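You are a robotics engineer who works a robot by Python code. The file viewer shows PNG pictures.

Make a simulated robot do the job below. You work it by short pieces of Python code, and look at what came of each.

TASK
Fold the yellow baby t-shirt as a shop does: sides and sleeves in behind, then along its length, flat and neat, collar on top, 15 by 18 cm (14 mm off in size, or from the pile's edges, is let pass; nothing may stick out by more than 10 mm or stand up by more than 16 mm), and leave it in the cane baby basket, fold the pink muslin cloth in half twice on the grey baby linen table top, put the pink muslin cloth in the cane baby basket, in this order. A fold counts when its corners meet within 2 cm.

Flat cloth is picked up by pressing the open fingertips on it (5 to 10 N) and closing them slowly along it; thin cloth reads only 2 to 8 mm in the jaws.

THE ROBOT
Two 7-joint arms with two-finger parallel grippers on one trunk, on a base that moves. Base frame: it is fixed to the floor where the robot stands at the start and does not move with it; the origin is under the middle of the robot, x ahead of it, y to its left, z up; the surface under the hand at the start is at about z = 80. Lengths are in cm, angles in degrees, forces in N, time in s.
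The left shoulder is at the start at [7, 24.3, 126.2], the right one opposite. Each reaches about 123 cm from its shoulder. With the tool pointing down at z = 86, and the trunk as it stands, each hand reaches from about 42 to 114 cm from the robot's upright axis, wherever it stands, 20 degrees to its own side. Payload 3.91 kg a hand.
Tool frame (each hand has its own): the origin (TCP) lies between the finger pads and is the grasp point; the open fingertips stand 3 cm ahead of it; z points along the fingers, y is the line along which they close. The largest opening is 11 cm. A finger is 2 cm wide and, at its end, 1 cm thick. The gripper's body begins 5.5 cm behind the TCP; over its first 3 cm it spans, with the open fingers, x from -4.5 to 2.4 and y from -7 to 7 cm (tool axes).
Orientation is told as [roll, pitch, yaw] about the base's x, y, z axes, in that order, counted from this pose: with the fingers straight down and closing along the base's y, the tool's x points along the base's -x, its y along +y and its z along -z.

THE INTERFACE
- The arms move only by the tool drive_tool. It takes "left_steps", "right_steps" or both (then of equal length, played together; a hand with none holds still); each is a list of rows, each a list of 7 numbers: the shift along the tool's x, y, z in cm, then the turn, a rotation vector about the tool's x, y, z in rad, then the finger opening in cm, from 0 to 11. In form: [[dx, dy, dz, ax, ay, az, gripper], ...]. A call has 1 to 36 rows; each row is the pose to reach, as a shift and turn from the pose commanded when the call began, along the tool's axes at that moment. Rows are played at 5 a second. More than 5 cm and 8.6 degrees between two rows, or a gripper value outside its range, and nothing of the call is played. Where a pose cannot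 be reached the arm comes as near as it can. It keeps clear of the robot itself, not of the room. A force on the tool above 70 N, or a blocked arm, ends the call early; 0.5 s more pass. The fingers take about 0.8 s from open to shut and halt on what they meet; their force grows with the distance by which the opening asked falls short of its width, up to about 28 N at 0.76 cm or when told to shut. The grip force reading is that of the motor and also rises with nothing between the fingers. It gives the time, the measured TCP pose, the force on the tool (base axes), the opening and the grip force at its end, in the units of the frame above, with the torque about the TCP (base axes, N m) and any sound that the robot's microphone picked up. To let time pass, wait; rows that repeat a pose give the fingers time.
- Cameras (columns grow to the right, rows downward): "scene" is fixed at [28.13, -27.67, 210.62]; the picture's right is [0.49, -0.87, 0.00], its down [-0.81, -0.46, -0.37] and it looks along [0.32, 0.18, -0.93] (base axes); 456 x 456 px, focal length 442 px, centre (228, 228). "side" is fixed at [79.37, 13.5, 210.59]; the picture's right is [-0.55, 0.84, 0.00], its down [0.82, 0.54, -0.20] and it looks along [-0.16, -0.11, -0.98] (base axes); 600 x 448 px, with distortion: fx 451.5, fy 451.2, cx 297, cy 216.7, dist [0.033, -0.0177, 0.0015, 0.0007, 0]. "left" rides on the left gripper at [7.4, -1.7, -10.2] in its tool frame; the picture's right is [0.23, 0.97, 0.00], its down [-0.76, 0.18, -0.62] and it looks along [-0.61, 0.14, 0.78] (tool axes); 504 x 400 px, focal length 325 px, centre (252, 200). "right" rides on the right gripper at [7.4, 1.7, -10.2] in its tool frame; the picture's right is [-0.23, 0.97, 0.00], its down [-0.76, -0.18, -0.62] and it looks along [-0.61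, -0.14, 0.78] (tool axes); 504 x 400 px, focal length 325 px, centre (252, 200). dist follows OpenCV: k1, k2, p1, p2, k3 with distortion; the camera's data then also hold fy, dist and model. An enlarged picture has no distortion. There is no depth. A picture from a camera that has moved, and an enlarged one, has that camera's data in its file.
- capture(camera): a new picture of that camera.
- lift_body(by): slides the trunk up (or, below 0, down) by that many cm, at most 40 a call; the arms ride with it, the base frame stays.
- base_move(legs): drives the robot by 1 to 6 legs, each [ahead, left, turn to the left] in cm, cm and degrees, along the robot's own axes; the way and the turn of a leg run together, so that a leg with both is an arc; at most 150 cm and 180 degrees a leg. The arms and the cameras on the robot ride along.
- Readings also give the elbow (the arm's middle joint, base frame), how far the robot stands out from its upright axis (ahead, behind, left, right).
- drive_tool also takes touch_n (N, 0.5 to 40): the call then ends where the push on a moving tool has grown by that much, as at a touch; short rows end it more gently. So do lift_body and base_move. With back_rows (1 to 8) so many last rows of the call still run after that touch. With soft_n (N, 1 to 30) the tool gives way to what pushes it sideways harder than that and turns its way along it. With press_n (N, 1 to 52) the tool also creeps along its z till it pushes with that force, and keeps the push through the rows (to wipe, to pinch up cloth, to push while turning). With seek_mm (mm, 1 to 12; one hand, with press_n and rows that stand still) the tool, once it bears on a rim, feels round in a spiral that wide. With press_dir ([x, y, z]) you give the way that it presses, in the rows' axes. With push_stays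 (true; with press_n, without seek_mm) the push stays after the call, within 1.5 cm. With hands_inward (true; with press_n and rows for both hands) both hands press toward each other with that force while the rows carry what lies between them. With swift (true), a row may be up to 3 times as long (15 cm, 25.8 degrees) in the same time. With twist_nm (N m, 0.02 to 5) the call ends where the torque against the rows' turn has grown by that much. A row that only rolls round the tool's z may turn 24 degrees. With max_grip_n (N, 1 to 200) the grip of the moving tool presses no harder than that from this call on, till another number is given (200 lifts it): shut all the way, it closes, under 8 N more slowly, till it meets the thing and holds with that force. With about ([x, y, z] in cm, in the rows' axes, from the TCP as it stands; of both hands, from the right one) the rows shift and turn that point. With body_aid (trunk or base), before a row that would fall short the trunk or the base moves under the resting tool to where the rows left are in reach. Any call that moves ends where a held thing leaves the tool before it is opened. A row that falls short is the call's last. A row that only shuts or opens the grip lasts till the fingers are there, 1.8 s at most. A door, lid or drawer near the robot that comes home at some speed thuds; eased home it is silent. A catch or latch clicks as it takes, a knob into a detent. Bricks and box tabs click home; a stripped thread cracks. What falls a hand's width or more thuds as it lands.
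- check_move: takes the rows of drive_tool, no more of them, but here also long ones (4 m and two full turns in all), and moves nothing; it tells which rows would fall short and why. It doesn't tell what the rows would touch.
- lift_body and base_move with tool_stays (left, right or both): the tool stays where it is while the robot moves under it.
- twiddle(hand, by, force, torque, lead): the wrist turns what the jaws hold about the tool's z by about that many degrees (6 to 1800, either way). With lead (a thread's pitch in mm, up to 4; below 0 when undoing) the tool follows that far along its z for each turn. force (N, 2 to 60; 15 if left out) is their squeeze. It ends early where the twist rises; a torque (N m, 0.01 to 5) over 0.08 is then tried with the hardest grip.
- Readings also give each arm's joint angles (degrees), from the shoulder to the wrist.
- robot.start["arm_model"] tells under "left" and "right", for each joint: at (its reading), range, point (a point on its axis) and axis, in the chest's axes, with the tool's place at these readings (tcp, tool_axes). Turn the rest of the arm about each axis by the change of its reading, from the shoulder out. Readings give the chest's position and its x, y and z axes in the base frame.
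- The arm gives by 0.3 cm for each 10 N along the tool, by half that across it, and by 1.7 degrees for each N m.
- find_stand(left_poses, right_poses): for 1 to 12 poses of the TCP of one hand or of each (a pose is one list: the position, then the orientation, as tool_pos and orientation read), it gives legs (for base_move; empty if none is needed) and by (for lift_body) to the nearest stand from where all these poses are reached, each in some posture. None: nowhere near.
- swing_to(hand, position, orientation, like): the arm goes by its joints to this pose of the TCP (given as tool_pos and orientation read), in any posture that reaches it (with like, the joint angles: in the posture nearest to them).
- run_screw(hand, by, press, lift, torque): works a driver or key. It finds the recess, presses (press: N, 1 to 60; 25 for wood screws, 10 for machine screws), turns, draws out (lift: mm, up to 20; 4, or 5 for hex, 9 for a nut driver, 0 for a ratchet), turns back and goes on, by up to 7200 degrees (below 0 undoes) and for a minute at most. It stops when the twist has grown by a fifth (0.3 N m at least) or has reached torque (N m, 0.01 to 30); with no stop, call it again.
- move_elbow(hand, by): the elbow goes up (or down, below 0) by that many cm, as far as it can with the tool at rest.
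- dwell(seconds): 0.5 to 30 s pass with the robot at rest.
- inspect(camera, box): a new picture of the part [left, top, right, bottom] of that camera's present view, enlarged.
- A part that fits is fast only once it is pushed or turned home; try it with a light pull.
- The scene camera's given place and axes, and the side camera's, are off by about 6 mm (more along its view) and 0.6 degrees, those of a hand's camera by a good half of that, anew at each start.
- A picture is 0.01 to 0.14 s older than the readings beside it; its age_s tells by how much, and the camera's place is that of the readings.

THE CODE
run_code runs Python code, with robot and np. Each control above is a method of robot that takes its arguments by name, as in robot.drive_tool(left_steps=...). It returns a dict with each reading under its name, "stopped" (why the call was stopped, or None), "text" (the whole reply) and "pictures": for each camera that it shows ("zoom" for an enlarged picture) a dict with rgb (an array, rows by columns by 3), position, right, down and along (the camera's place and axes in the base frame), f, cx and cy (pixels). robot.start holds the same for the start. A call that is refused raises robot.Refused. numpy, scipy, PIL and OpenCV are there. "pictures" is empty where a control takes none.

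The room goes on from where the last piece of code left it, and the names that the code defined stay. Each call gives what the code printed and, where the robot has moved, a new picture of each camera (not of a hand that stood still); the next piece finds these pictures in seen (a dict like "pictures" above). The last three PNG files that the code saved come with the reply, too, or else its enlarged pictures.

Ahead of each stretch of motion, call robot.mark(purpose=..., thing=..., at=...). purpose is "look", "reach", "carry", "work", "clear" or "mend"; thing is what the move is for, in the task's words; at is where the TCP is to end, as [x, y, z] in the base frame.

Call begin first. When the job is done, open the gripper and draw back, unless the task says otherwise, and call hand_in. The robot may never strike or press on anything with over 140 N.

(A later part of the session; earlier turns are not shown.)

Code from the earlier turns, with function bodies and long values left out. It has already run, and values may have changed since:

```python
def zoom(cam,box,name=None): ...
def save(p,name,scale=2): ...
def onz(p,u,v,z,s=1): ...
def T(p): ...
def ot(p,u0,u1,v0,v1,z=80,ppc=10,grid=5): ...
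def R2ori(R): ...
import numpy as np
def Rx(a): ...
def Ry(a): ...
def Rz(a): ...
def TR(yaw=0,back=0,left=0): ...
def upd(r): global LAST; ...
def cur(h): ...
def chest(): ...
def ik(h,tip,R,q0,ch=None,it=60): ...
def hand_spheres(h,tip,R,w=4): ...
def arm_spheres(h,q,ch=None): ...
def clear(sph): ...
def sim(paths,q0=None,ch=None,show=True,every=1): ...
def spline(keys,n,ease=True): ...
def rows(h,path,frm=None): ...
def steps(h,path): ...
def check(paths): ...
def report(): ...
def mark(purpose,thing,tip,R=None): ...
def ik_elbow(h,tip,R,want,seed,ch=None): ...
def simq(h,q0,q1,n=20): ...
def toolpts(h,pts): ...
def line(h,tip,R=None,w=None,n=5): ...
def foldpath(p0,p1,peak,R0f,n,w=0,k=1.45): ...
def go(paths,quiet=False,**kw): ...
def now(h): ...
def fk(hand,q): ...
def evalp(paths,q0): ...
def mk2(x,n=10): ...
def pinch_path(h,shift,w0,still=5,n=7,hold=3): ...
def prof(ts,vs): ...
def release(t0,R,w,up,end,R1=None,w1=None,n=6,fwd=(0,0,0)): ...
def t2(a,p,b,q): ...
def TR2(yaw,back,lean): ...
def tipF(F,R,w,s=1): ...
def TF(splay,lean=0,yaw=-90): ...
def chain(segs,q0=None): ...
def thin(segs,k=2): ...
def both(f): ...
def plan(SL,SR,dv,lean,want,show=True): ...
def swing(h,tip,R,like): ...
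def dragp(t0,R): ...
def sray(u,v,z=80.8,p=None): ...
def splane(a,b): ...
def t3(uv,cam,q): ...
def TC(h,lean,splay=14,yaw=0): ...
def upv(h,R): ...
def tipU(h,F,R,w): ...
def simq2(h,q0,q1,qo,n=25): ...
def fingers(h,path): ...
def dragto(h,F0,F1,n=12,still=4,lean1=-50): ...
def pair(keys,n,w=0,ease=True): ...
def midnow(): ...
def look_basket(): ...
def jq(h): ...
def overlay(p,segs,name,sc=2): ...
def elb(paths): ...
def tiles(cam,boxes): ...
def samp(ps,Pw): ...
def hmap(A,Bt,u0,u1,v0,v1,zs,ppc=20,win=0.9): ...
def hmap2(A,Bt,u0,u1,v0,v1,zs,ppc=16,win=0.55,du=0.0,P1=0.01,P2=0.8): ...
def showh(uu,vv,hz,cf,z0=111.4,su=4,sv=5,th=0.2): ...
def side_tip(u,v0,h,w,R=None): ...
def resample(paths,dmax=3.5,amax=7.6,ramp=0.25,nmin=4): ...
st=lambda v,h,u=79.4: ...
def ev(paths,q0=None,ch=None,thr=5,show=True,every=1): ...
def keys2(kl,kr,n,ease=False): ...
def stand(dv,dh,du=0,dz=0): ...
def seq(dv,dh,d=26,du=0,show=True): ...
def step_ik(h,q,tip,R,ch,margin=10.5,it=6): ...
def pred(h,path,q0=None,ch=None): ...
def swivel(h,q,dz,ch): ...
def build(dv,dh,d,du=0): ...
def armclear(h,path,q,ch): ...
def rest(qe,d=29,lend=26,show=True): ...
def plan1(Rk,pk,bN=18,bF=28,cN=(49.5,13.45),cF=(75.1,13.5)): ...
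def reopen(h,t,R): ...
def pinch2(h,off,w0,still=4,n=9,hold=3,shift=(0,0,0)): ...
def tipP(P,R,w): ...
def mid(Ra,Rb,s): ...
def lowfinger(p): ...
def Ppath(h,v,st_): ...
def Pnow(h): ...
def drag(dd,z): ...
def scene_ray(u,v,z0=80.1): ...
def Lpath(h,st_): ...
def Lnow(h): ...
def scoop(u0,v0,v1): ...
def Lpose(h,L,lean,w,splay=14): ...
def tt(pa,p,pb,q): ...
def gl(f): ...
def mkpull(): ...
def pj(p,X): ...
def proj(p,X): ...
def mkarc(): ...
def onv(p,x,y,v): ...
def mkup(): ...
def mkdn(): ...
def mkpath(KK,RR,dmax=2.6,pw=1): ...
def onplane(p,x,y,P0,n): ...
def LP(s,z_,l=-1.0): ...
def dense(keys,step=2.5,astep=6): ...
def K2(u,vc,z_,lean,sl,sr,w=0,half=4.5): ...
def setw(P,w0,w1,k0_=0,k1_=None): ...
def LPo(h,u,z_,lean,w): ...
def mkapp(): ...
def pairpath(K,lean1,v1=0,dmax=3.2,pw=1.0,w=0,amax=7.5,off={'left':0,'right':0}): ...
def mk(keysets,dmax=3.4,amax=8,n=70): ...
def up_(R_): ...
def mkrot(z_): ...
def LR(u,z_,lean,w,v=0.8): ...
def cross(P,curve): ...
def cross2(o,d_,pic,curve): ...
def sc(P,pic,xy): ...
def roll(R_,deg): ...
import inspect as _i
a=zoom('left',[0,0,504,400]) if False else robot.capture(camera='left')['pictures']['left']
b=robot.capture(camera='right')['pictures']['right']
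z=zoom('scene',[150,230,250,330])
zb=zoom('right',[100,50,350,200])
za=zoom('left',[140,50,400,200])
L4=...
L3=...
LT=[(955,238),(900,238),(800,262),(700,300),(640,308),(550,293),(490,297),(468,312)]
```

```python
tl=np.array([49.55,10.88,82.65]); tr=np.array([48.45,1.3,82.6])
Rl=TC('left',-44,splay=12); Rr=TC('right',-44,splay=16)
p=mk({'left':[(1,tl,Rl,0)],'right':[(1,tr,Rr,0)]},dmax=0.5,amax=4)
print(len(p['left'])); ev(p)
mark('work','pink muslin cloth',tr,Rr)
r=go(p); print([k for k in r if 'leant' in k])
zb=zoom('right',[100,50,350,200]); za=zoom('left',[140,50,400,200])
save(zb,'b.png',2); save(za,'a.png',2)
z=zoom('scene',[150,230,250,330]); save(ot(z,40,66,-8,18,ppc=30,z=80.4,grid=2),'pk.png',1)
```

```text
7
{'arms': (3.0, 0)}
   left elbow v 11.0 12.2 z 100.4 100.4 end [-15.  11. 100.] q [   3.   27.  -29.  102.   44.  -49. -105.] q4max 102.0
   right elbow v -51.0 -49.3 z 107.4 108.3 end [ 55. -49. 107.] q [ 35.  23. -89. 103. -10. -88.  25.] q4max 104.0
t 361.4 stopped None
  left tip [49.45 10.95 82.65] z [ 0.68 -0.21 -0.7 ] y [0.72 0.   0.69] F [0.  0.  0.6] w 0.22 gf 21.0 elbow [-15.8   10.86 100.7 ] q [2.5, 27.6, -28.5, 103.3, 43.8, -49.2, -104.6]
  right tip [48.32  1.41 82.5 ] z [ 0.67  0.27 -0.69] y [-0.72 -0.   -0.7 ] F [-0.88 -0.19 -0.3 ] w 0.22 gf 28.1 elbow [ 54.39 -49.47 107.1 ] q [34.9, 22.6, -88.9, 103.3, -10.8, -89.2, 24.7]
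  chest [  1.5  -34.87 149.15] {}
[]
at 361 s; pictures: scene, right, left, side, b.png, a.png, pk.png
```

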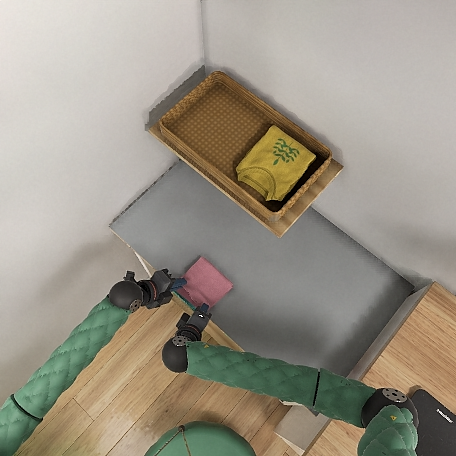

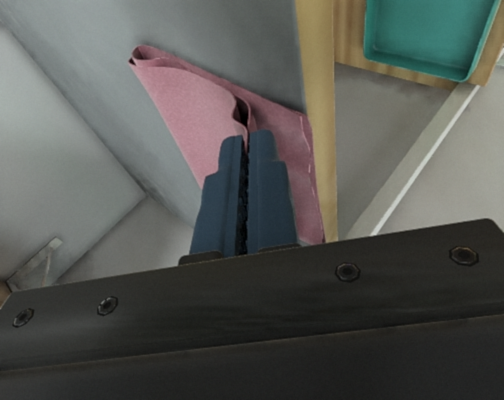

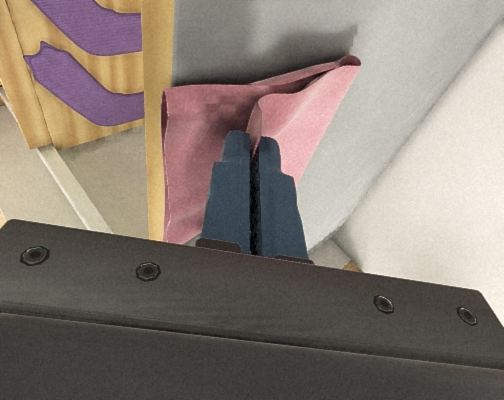

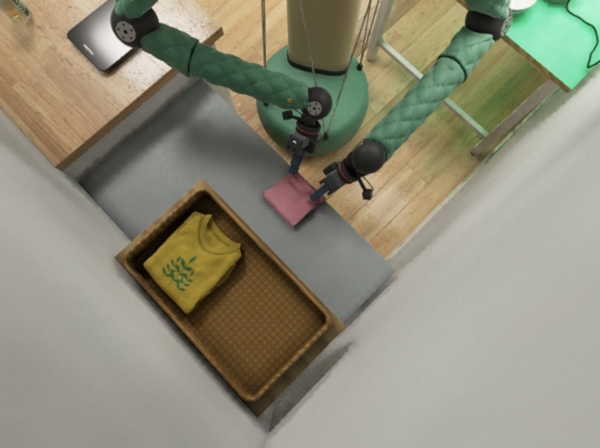

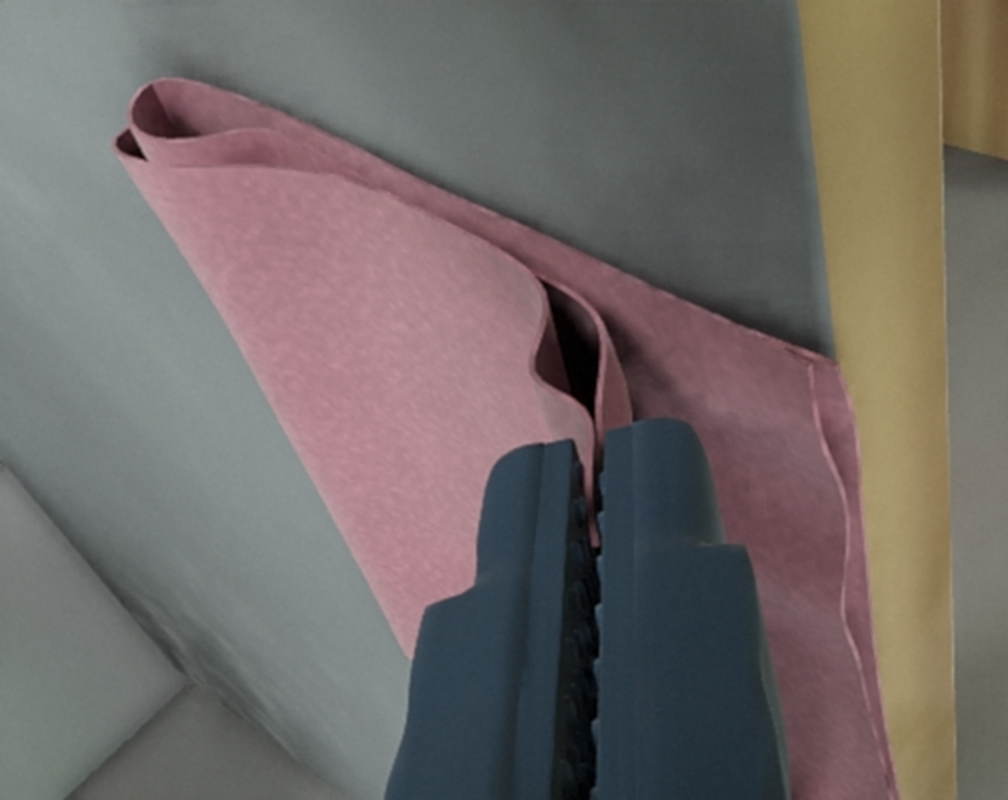

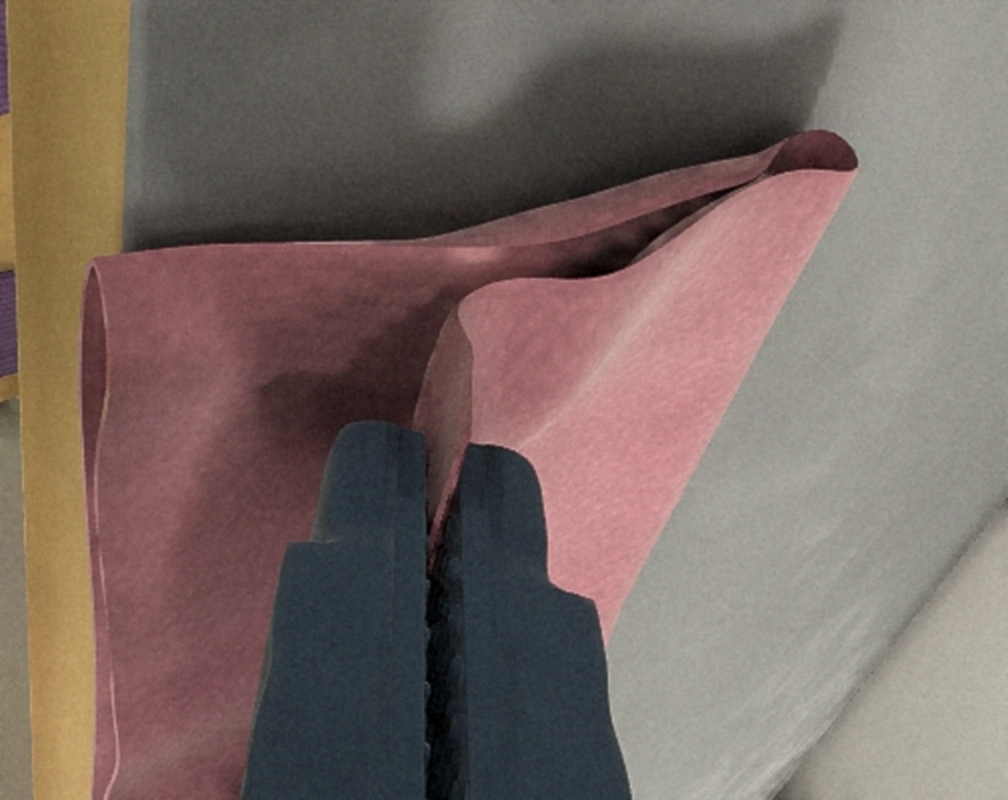

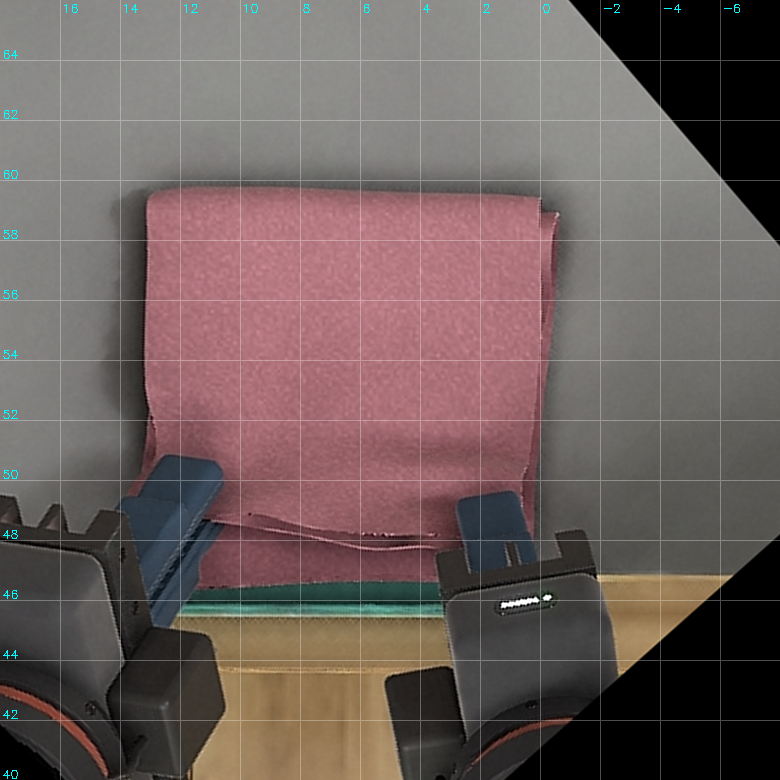

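```python
Rl=TC('left',-50,splay=12); Rr=TC('right',-50,splay=16)
tl=np.array([49.1,10.9,82.85]); tr=np.array([47.8,1.35,82.7])
p=mk({'left':[(1,tl,Rl,0)],'right':[(1,tr,Rr,0)]},dmax=0.4,amax=3)
for h,t_,R_ in (('left',tl,Rl),('right',tr,Rr)):
    p[h]+= [(t_,R_,1.8)]
Rl2=TC('left',-50,splay=12); Rr2=TC('right',-50,splay=16)
offs=[(-0.3,0.0),(-0.9,0.1),(-1.7,0.3),(-2.7,0.8),(-3.6,1.6),(-4.2,2.4)]
p2={'left':[(tl+[du,0.1*i,dz],Rl2,2.0) for i,(du,dz) in enumerate(offs)],'right':[(tr+[du,-0.1*i,dz],Rr2,2.0) for i,(du,dz) in enumerate(offs)]}
ev({h:p[h]+p2[h] for h in p})
mark('work','pink muslin cloth',tr,Rr)
r=go(p); print([k for k in r if 'leant' in k])
mark('clear','pink muslin cloth',p2['right'][-1][0],Rr2)
r=go(p2); print([k for k in r if 'leant' in k])
zb=zoom('right',[80,20,330,220]); za=zoom('left',[150,20,400,220])
save(zb,'b.png',2); save(za,'a.png',2)
z=zoom('scene',[150,230,250,330]); save(ot(z,40,66,-8,18,ppc=30,z=80.4,grid=2),'pk.png',1)
```

```text
{'arms': (3.1, 0)}
   left elbow v 10.8 11.8 z 100.4 102.2 end [-21.  12. 102.] q [  -3.   32.  -26.  108.   48.  -43. -108.] q4max 108.0
   right elbow v -49.3 -47.8 z 106.1 107.3 end [ 53. -48. 106.] q [ 34.  20. -92. 106. -17. -97.  25.] q4max 106.0
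t 363.0 stopped None
  left tip [49.03 10.94 82.86] z [ 0.75 -0.21 -0.63] y [0.64 0.   0.77] F [-0.25 -0.26  0.4 ] w 1.84 gf 0.2 elbow [-17.59  10.16 100.7 ] q [0.2, 28.1, -27.5, 103.4, 47.0, -42.2, -109.5]
  right tip [47.69  1.34 82.61] z [ 0.74  0.27 -0.62] y [-0.64 -0.   -0.77] F [-0.66 -0.25  0.1 ] w 1.8 gf 0.1 elbow [ 53.69 -48.6  106.7 ] q [34.7, 21.4, -91.2, 102.3, -16.6, -92.3, 25.2]
  chest [  1.5  -34.89 149.15] {}
[]
t 364.7 stopped None
  left tip [44.84 11.49 85.28] z [ 0.75 -0.21 -0.63] y [0.64 0.   0.77] F [-0.27 -0.16  0.3 ] w 2.02 gf 0.1 elbow [-21.79  11.08 102.2 ] q [-3.5, 31.7, -25.2, 108.9, 48.1, -43.0, -108.2]
  right tip [43.53  0.88 85.03] z [ 0.74  0.27 -0.62] y [-0.64 -0.01 -0.77] F [-0.62 -0.44  0.6 ] w 2.02 gf 0.1 elbow [ 52.64 -48.02 105.9 ] q [33.9, 20.2, -92.0, 106.1, -17.6, -97.4, 24.5]
  chest [  1.38 -34.88 149.14] {}
[]
at 365 s; pictures: scene, right, left, side, b.png, a.png, pk.png
```

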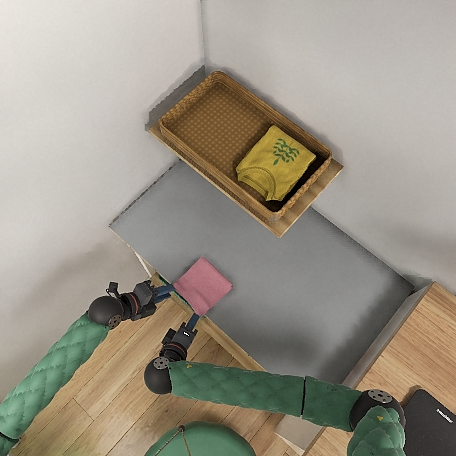

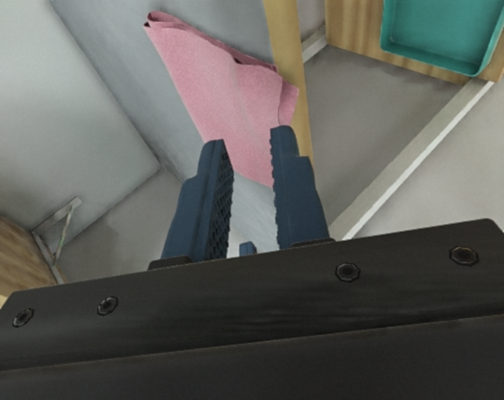

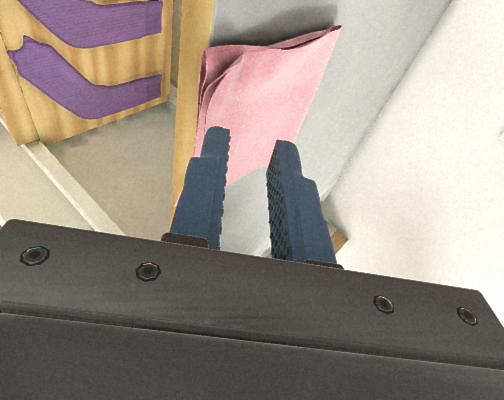

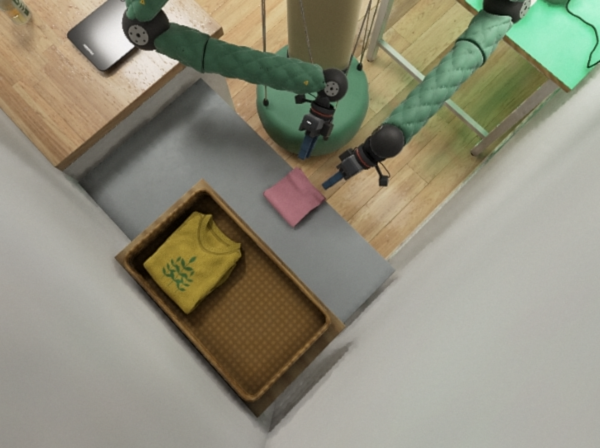

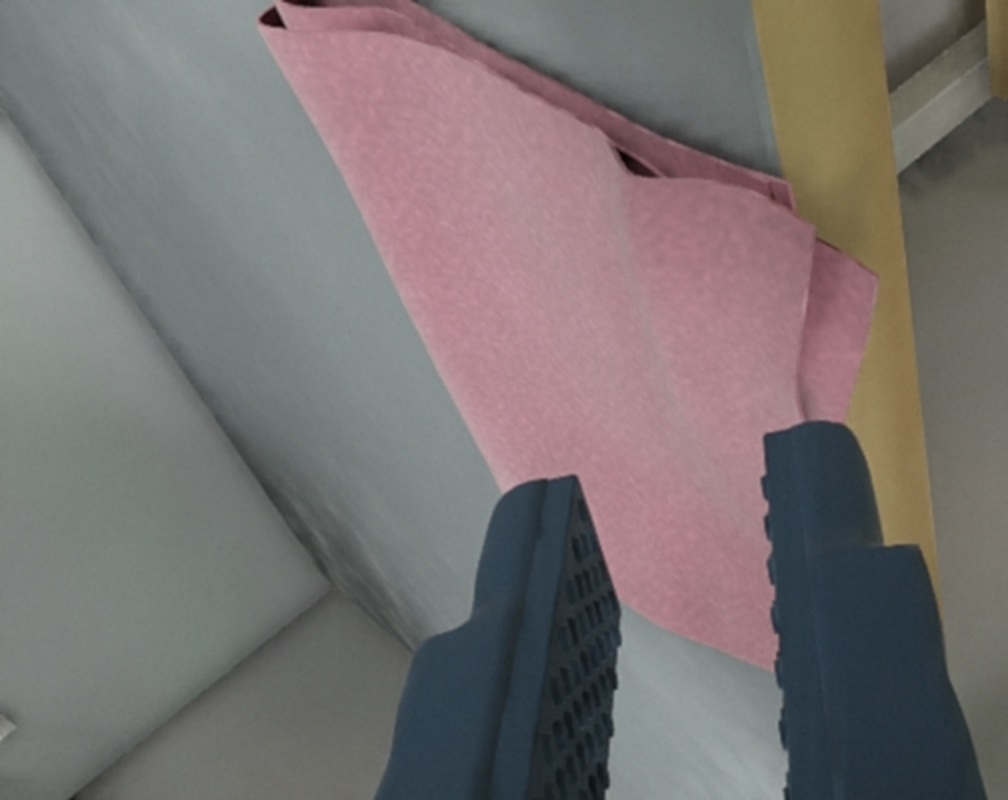

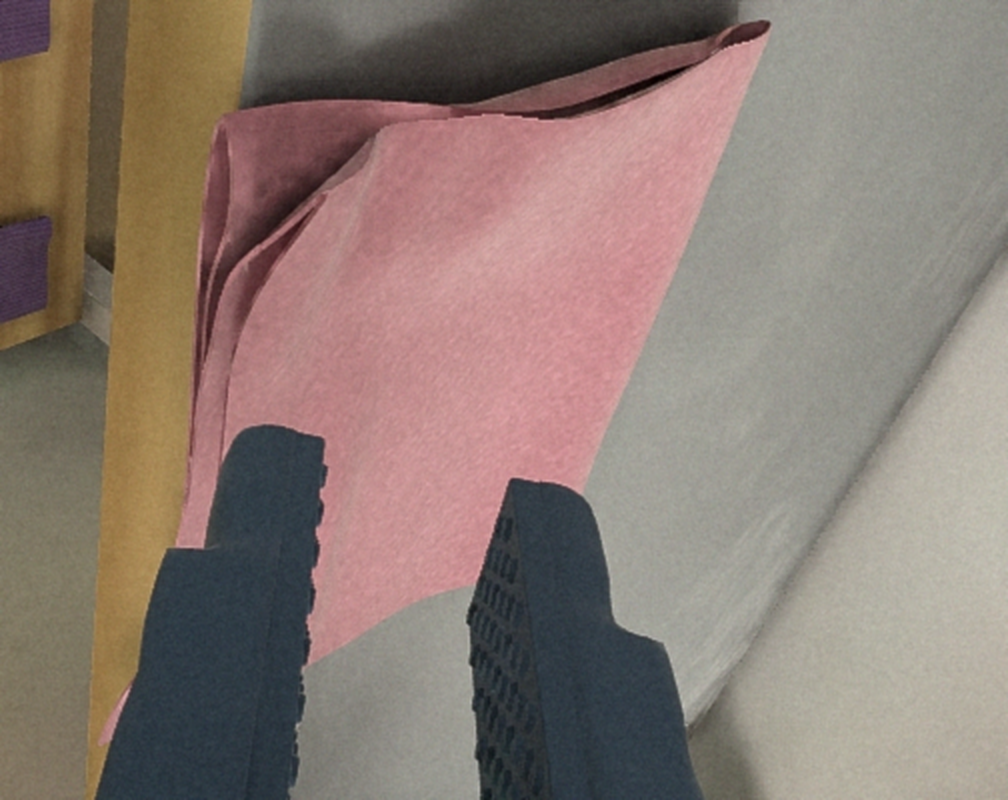

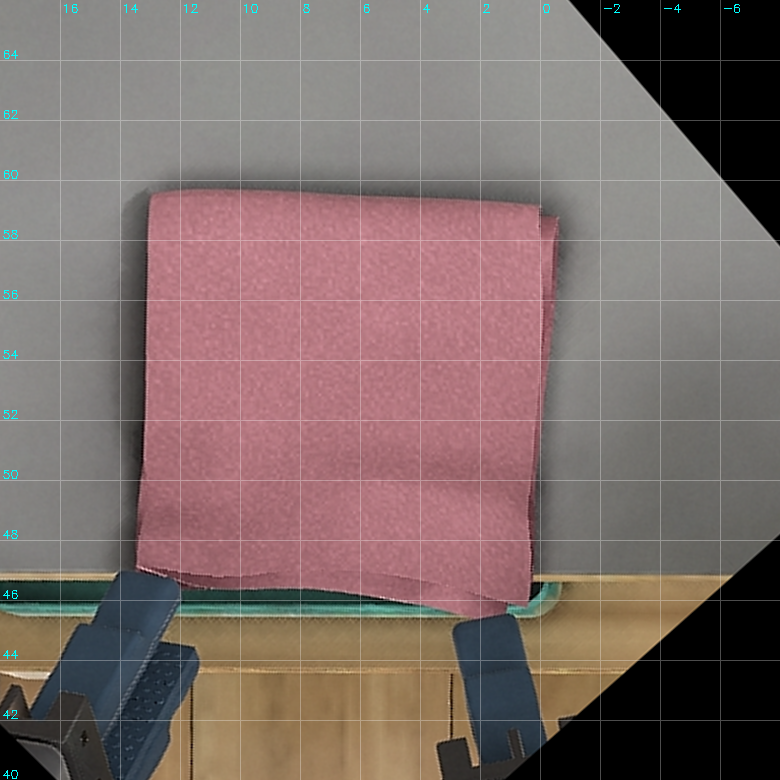

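```python
zb2=zoom('right',[225,35,325,135]); save(zb2,'b.png',2)
zs=zoom('scene',[185,295,220,330]); save(zs,'s.png',2)
zd=zoom('side',[280,155,320,185]); save(zd,'d.png',2)
print('L3',tt(zb,(879/2,275/2),za,(100/2,742/2)))
for nm,(x,y),zs_ in (('L1',(791,183),(80.0,80.15)),('L2',(770,180),(80.2,80.3)),('L4',(814,226),(80.0,80.3,80.6)),('L3',(879,275),(79.4,79.8,80.2))):
    print(nm,[T(onz(zb,x/2,y/2,q)).round(2).tolist() for q in zs_])
```

```text
L3 (array([45.15,  1.38, 79.96]), array([0.06, 0.06]))
L1 [[46.67, 0.44, 80.0], [46.49, 0.29, 80.15]]
L2 [[46.85, 0.33, 80.2], [46.73, 0.23, 80.3]]
L4 [[46.34, 1.01, 80.0], [46.0, 0.7, 80.3], [45.66, 0.39, 80.6]]
L3 [[45.81, 2.02, 79.4], [45.4, 1.59, 79.8], [44.98, 1.16, 80.2]]
at 365 s; pictures: b.png, s.png, d.png
```

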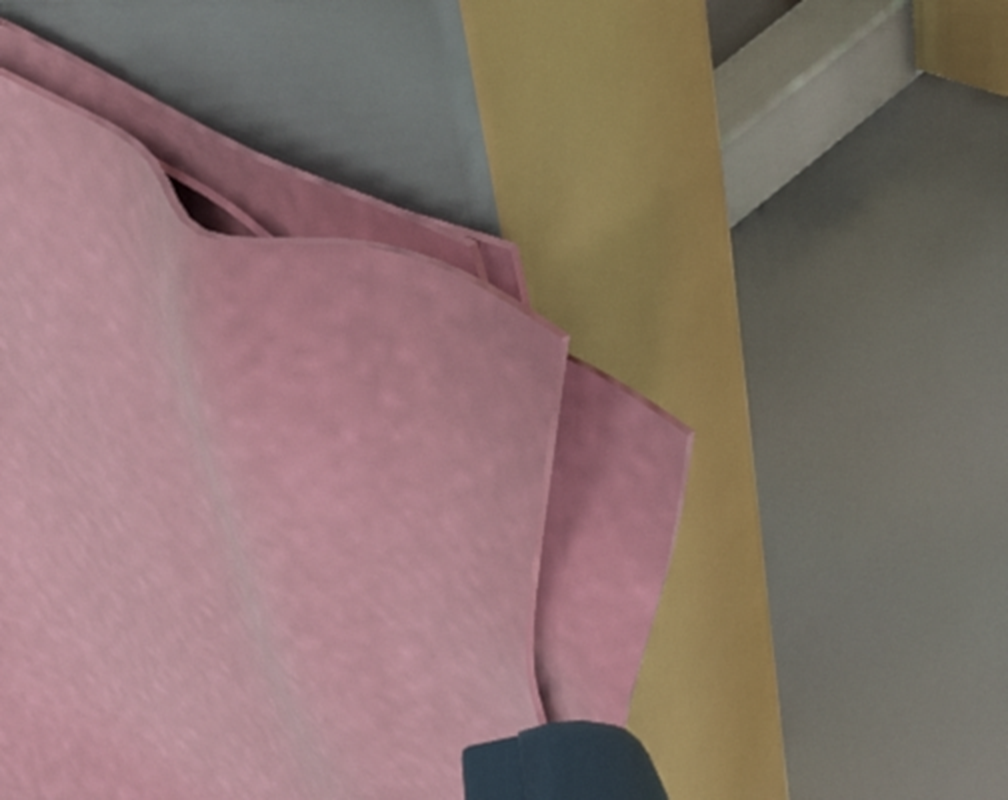

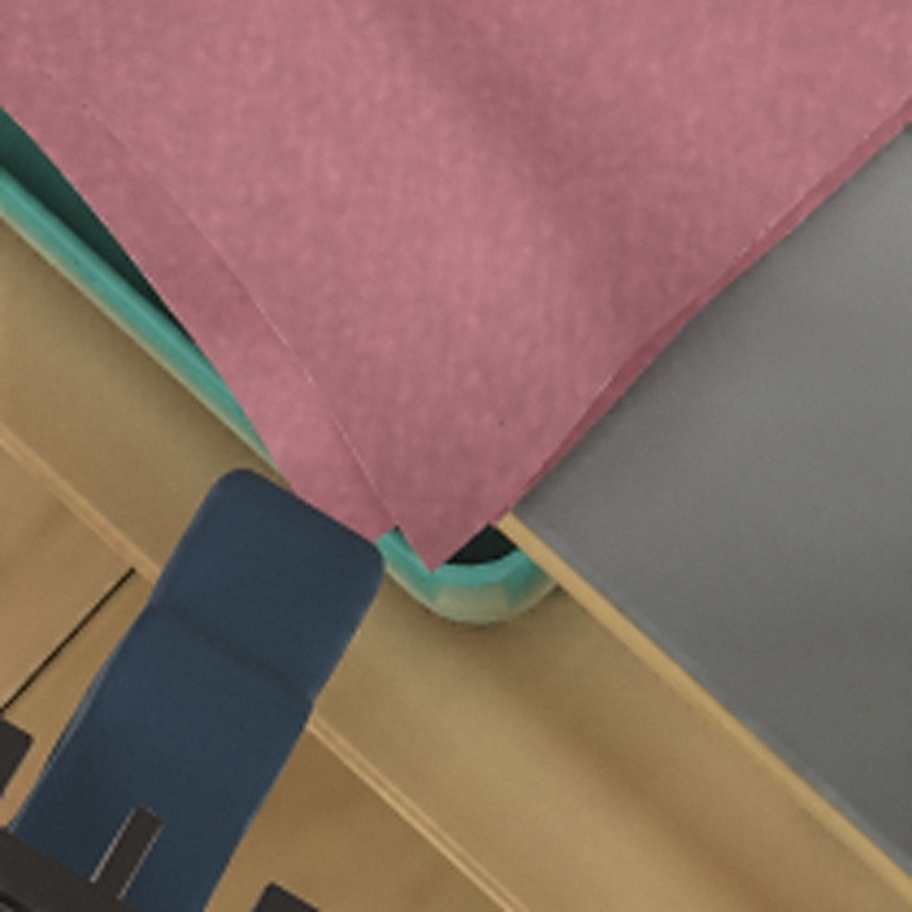

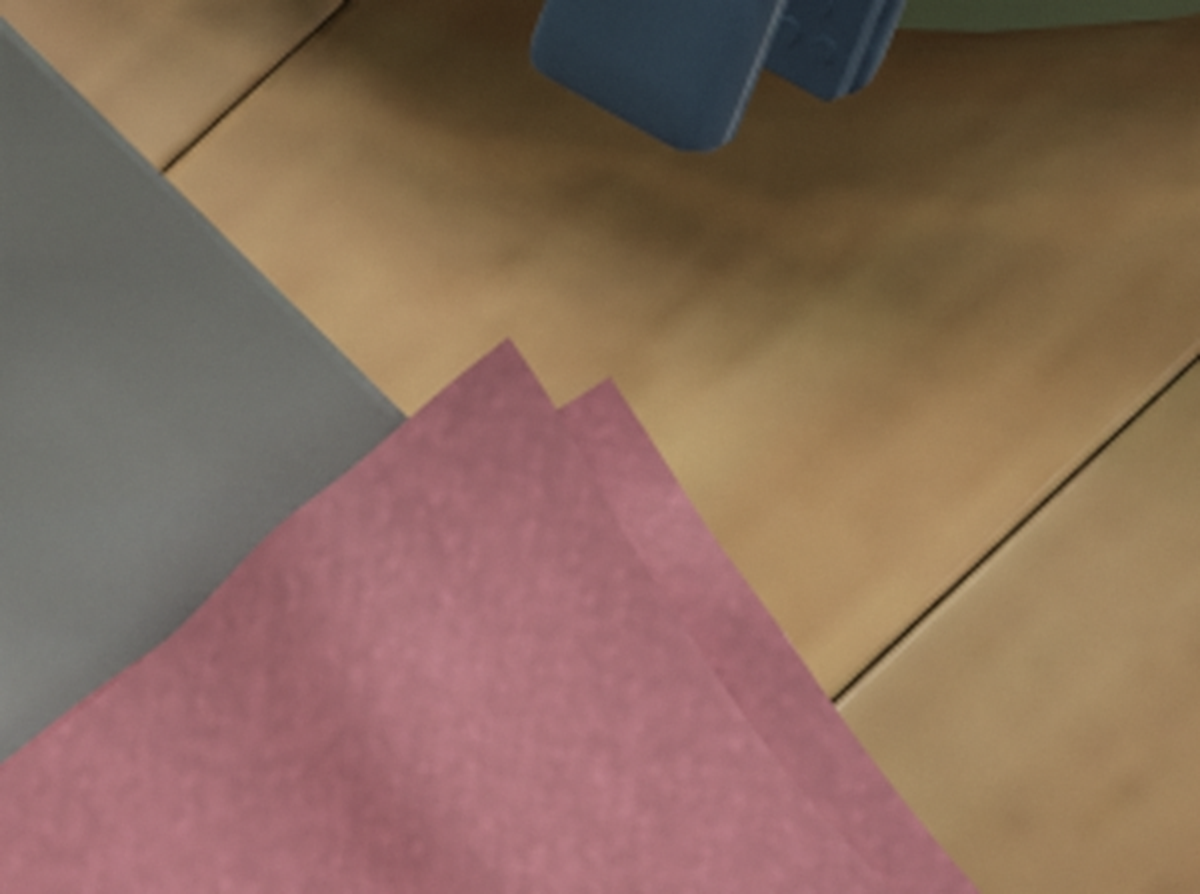

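```python
print('L4',tt(zb,(814/2,226/2),zd,(508/2,338/2)),tt(zs,(432/2,570/2),zd,(508/2,338/2)),'L3',tt(zb,(879/2,275/2),zd,(610/2,378/2)))
ks=[(0.35,)+Lpose('right',(43.2,1.2,81.3),-57,2.6,splay=12),(0.65,)+Lpose('right',(44.1,1.45,79.15),-63,2.8,splay=7),(1,)+Lpose('right',(46.15,1.5,79.15),-63,2.8,splay=6)]
p=mk({'right':ks},dmax=1.6,amax=5); print(len(p['right'])); qe,w_,O=ev(p)
print([ (np.round(t_-(R_[:,1] if R_[2,1]>0 else -R_[:,1])*w/2,2)).tolist() for t_,R_,w in p['right']])
```

```text
L4 (array([45.78,  0.54, 80.47]), array([0.03, 0.03])) (array([45.75,  0.48, 80.24]), array([0.05, 0.05])) L3 (array([45.22,  1.45, 79.95]), array([0.03, 0.03]))
8
{'r arm cabstuff': (4.9, 0), 'arms': (2.1, 7)}
   right elbow v -47.5 -43.3 z 104.1 106.0 end [ 49. -43. 104.] q [  33.   14.  -93.   91.  -25. -104.   25.] q4max 105.0
[[42.95, 0.91, 83.86], [43.0, 1.02, 82.92], [43.13, 1.15, 81.77], [43.34, 1.27, 80.69], [43.69, 1.39, 79.63], [44.5, 1.47, 79.15], [45.62, 1.5, 79.15], [46.15, 1.5, 79.15]]
at 365 s; pictures: none, as the robot has not moved
```

```python
mark('mend','pink muslin cloth',p['right'][-1][0],p['right'][-1][1])
r=go(p); print([k for k in r if 'leant' in k]); print(Lnow('right'))
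zb=zoom('right',[150,50,350,210]); save(zb,'b.png',2)
zd=zoom('side',[280,150,320,180]); save(zd,'d.png',2)
```

```text
t 366.6 stopped None
  left tip [44.86 11.46 85.27] z [ 0.75 -0.21 -0.63] y [0.64 0.   0.77] F [-0.45 -0.3   0.6 ] w 2.02 gf 0.1 elbow [-21.79  11.08 102.2 ] q [-3.5, 31.7, -25.3, 108.9, 48.0, -43.0, -108.2]
  right tip [46.72  1.51 80.29] z [ 0.88  0.11 -0.45] y [-0.46 -0.   -0.89] F [-0.81 -0.49 -0.2 ] w 2.81 gf 0.1 elbow [ 49.83 -43.62 104.5 ] q [33.2, 14.4, -94.1, 92.1, -24.6, -104.7, 26.0]
  chest [  1.41 -34.84 149.14] {}
[]
[46.08  1.51 79.04]
at 367 s; pictures: scene, right, side, b.png, d.png
```

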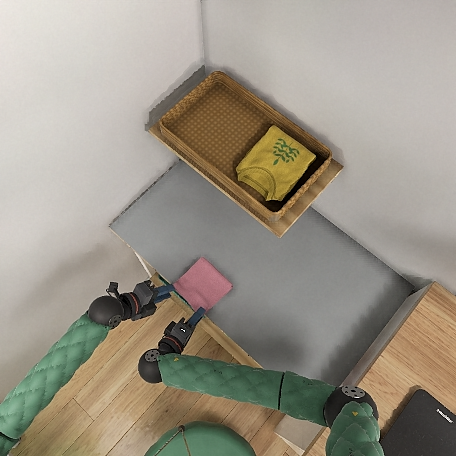

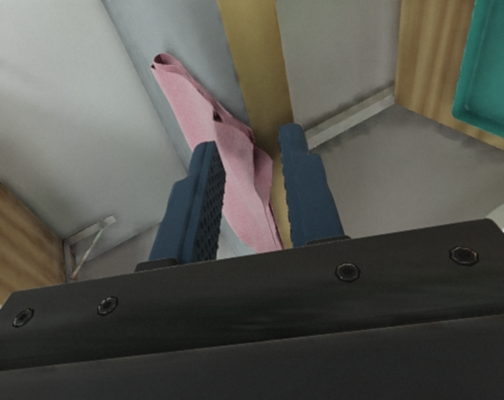

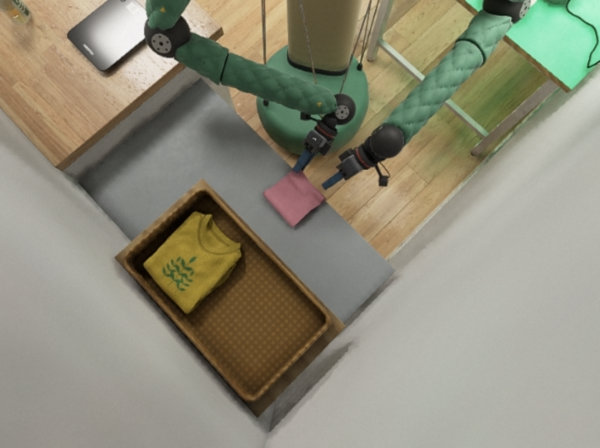

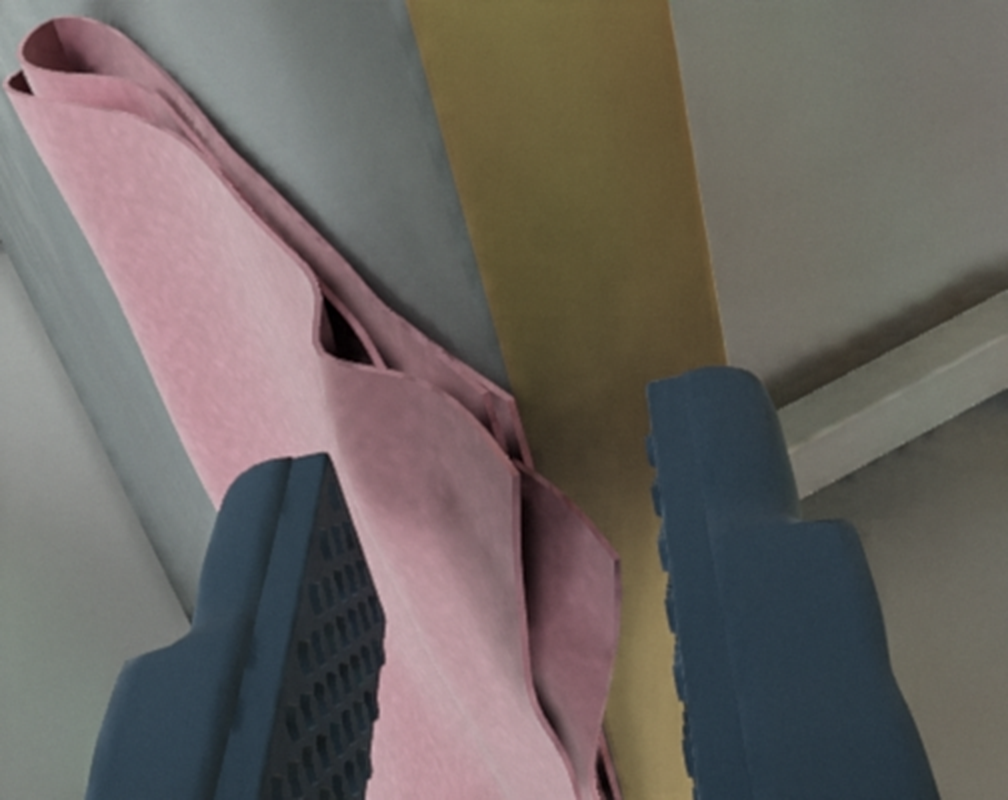

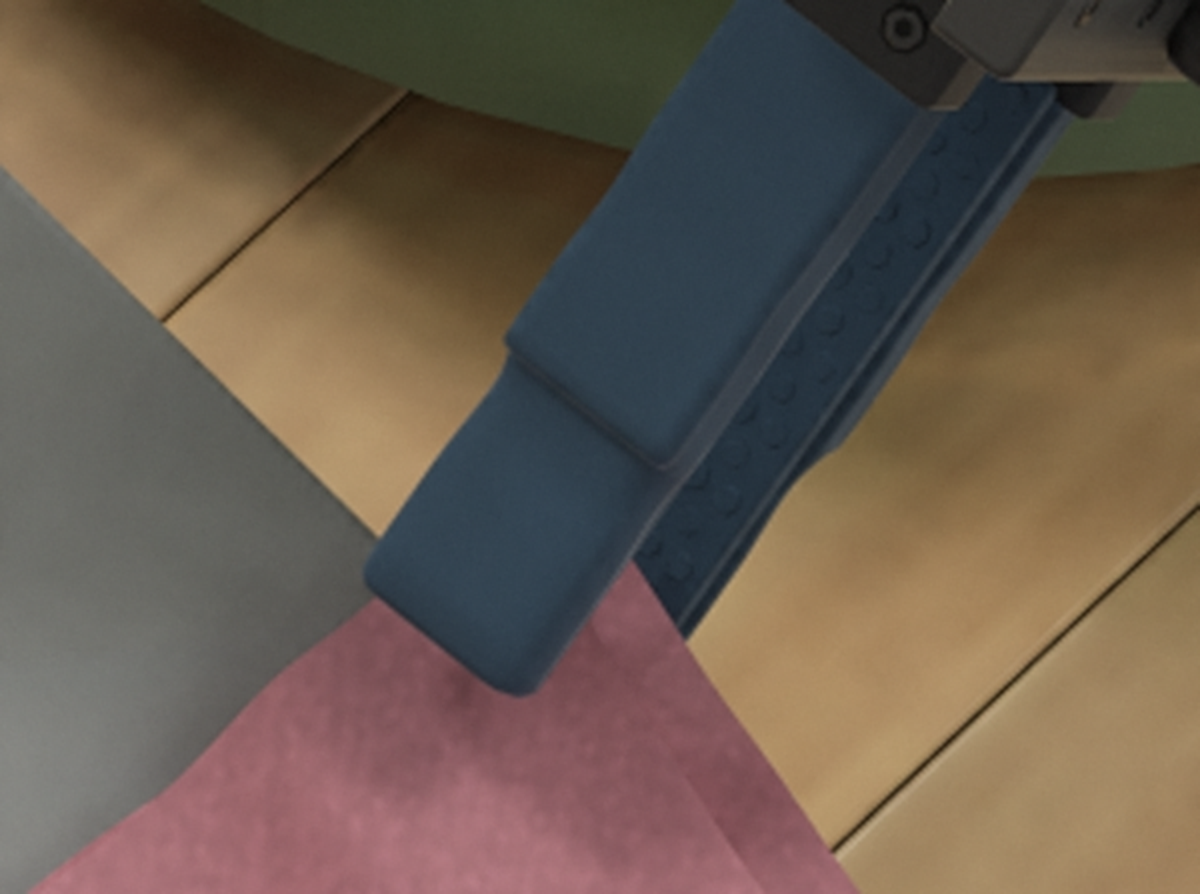

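```python
for nm,p1,p2_ in (('L1',(512,397),(515,243)),('L2',(490,393),(468,238)),('L3',(616,558),(692,432)),('L4',(517,470),(568,338))):
    print(nm,tt(zb,(p1[0]/2,p1[1]/2),zb2,(p2_[0]/2,p2_[1]/2)))
print('lower pad corner',onv(zb,650/2,385/2,0.52).round(2),'upper',onv(zb,327/2,455/2,0.52).round(2))
print('ruck top',onv(zb,322/2,350/2,0.3).round(2),'L3 there',onv(zb,365/2,335/2,0.5).round(2))
```

```text
L1 (array([46.67,  0.38, 80.03]), array([0.02, 0.02]))
L2 (array([47.12,  0.5 , 80.05]), array([0.01, 0.01]))
L3 (array([45.17,  1.33, 80.05]), array([0.02, 0.02]))
L4 (array([45.76,  0.48, 80.49]), array([0.04, 0.04]))
lower pad corner [46.09  0.52 78.96] upper [47.43  0.52 81.6 ]
ruck top [48.77  0.3  80.99] L3 there [49.02  0.5  80.47]
at 367 s; pictures: none, as the robot has not moved
```

```python
p={'right':[Lpose('right',L,-63,w,splay=6) for L,w in (((46.32,1.5,79.4),2.5),((46.38,1.5,79.8),2.0),((46.4,1.5,80.15),1.4),((46.42,1.5,80.4),0.8),((46.45,1.5,80.55),0.3))]}
p['right']+=[(np.array([46.5,1.5,80.68]),TC('right',-63,splay=6),0)]
ev(p)
mark('mend','pink muslin cloth',p['right'][-1][0],p['right'][-1][1])
r=go(p); print([k for k in r if 'leant' in k])
zb=zoom('right',[130,30,330,190]); save(zb,'b.png',2)
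za=zoom('left',[150,100,300,250]); save(za,'a.png',2)
z=zoom('scene',[150,230,250,330]); save(ot(z,40,66,-8,18,ppc=30,z=80.4,grid=2),'pk.png',1)
```

```text
{'arms': (2.0, 0)}
   right elbow v -43.3 -43.2 z 104.5 104.7 end [ 50. -43. 105.] q [  33.   14.  -94.   92.  -25. -105.   26.] q4max 92.0
t 368.2 stopped None
  left tip [44.84 11.48 85.27] z [ 0.75 -0.21 -0.63] y [0.64 0.   0.77] F [-0.15 -0.24  0.3 ] w 2.02 gf 0.1 elbow [-21.79  11.08 102.3 ] q [-3.5, 31.7, -25.3, 108.9, 48.1, -42.9, -108.3]
  right tip [46.37  1.52 80.56] z [ 0.89  0.11 -0.45] y [-0.45  0.   -0.89] F [-0.5  -0.52  0.8 ] w 0.18 gf 27.7 elbow [ 49.86 -43.3  104.7 ] q [33.6, 14.3, -94.7, 92.3, -24.6, -105.4, 26.3]
  chest [  1.38 -34.83 149.2 ] {}
[]
at 368 s; pictures: scene, right, side, b.png, a.png, pk.png
```

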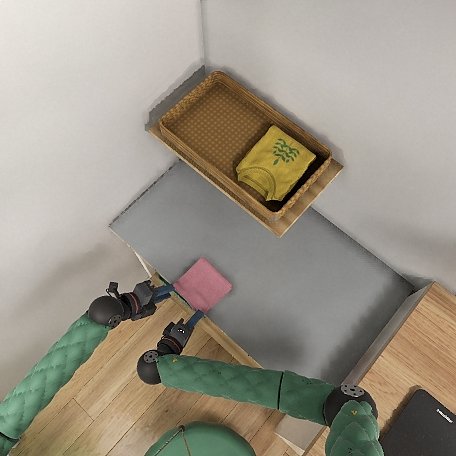

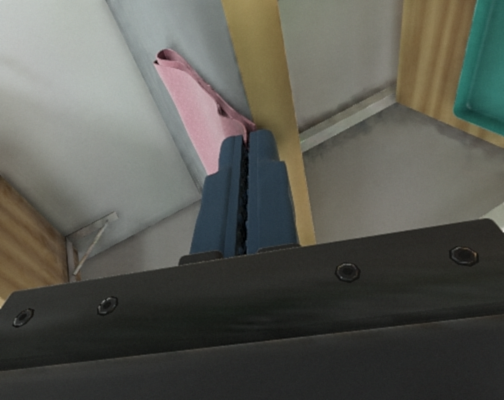

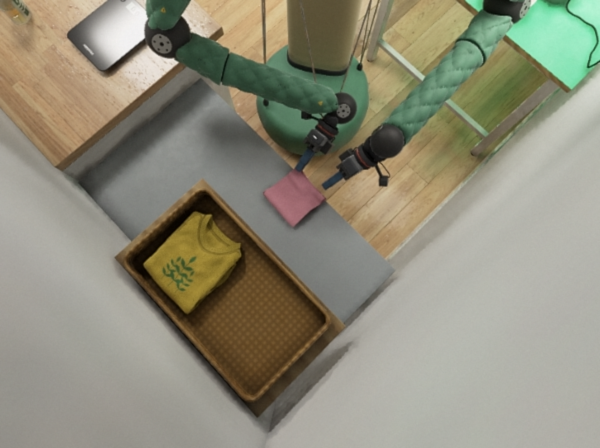

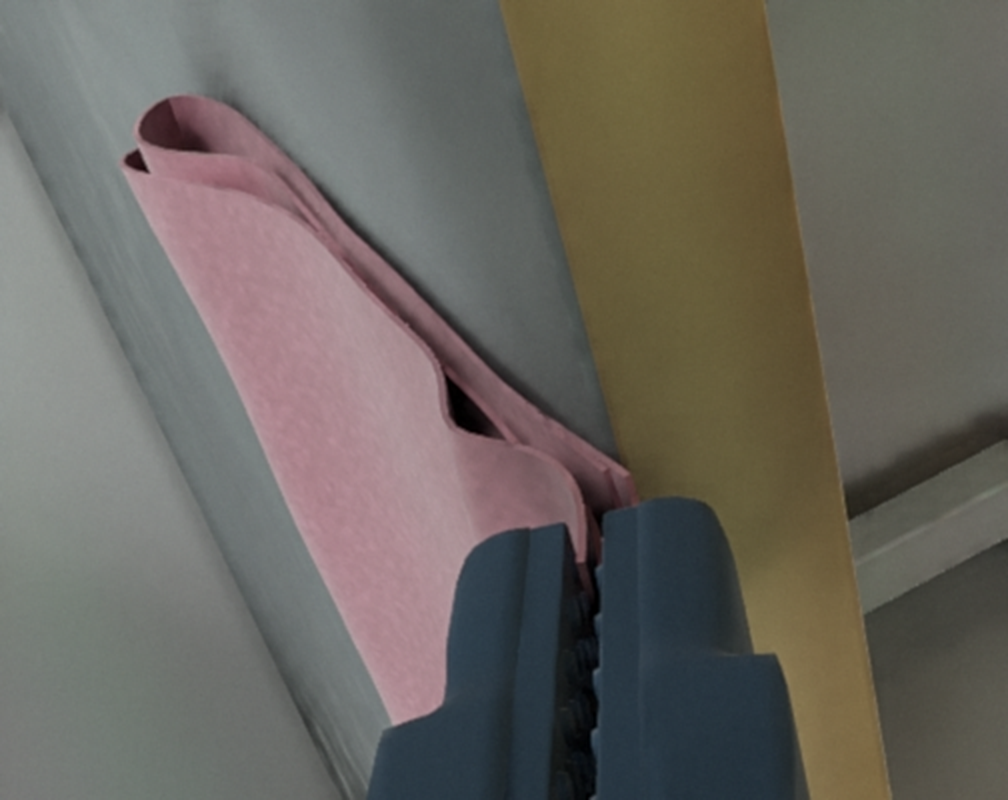

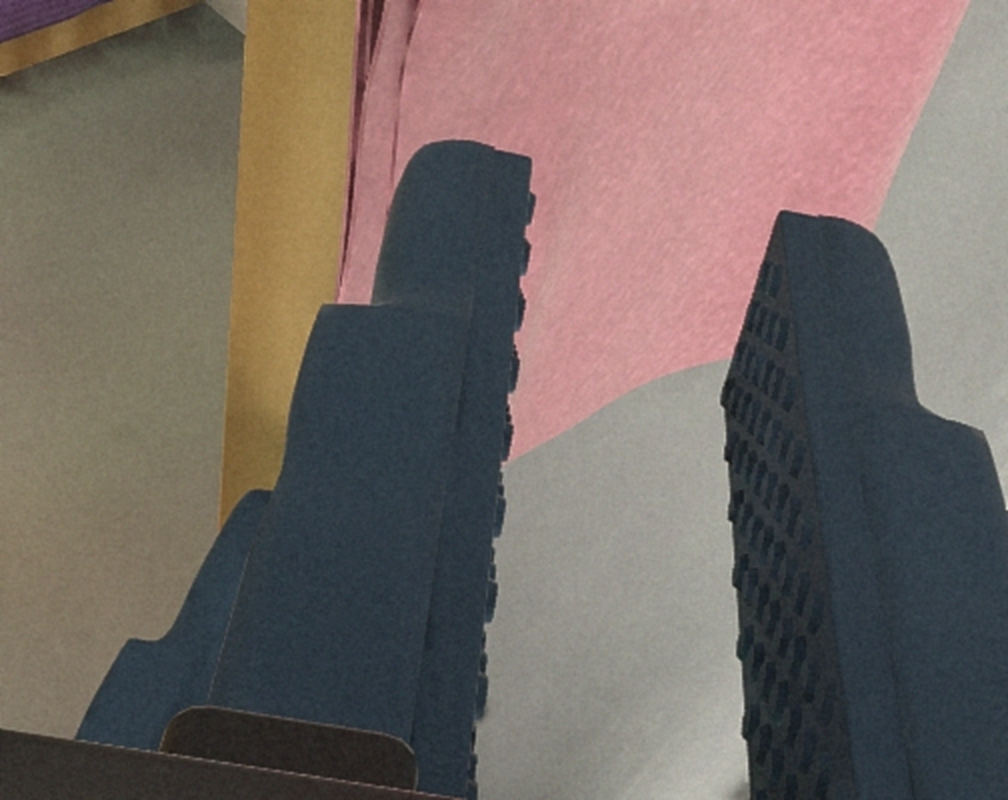

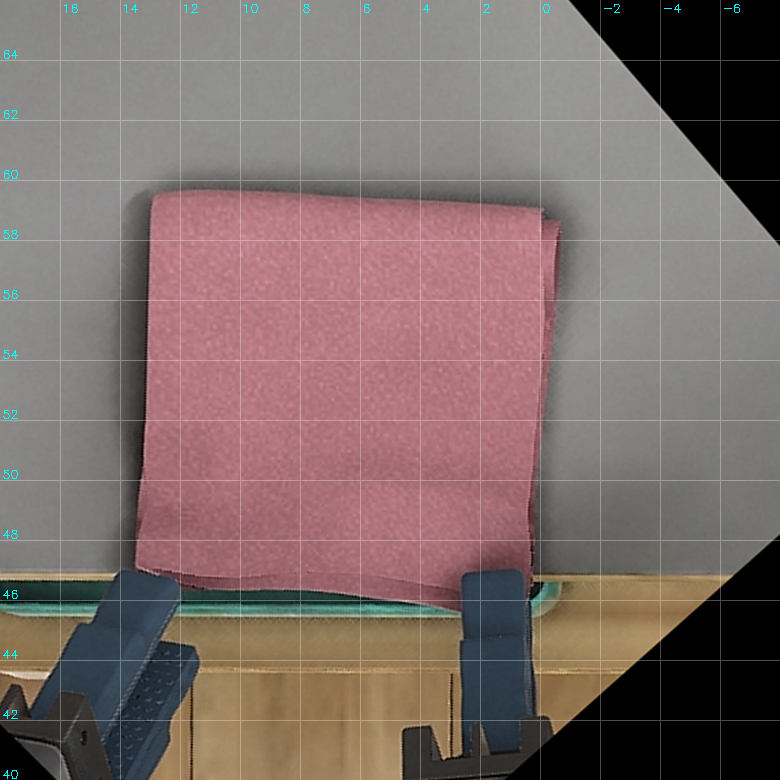

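```python
ks=[(0.22,np.array([46.65,1.55,81.6]),TC('right',-67,splay=6),0),(0.45,np.array([47.4,1.55,82.5]),TC('right',-72,splay=6),0),(0.62,np.array([48.1,1.4,82.5]),TC('right',-70,splay=6),0),(0.82,np.array([47.95,1.25,81.9]),TC('right',-60,splay=6),0),(1,np.array([47.55,1.2,81.45]),TC('right',-50,splay=6),0)]
p=mk({'right':ks},dmax=0.6,amax=4); print(len(p['right'])); ev(p)
mark('mend','pink muslin cloth',p['right'][-1][0],p['right'][-1][1])
r=go(p); print([k for k in r if 'leant' in k])
zb=zoom('right',[110,30,330,205]); save(zb,'b.png',2)
za=zoom('left',[150,20,400,220]); save(za,'a.png',2)
z=zoom('scene',[150,230,250,330]); save(ot(z,40,66,-8,18,ppc=30,z=80.4,grid=2),'pk.png',1)
```

```text
13
{'r arm cab': (3.8, 12), 'r arm cabstuff': (1.2, 12), 'arms': (2.0, 6)}
   right elbow v -48.2 -43.5 z 102.2 104.3 end [ 47. -48. 102.] q [ 26.  17. -79.  97. -21. -97.  16.] q4max 97.0
t 371.2 stopped None
  left tip [44.85 11.49 85.26] z [ 0.75 -0.21 -0.63] y [0.64 0.   0.77] F [-0.31  0.03  0.4 ] w 2.02 gf 0.1 elbow [-21.79  11.08 102.3 ] q [-3.5, 31.7, -25.3, 108.9, 48.1, -42.9, -108.3]
  right tip [47.52  1.23 81.33] z [ 0.76  0.11 -0.64] y [-0.64 -0.   -0.77] F [-0.86 -0.29 -0.1 ] w 0.18 gf 27.7 elbow [ 51.29 -46.06 105.1 ] q [33.1, 17.6, -88.4, 97.9, -13.7, -100.0, 23.6]
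  chest [  1.42 -34.84 149.16] {}
[]
at 371 s; pictures: scene, right, side, b.png, a.png, pk.png
```

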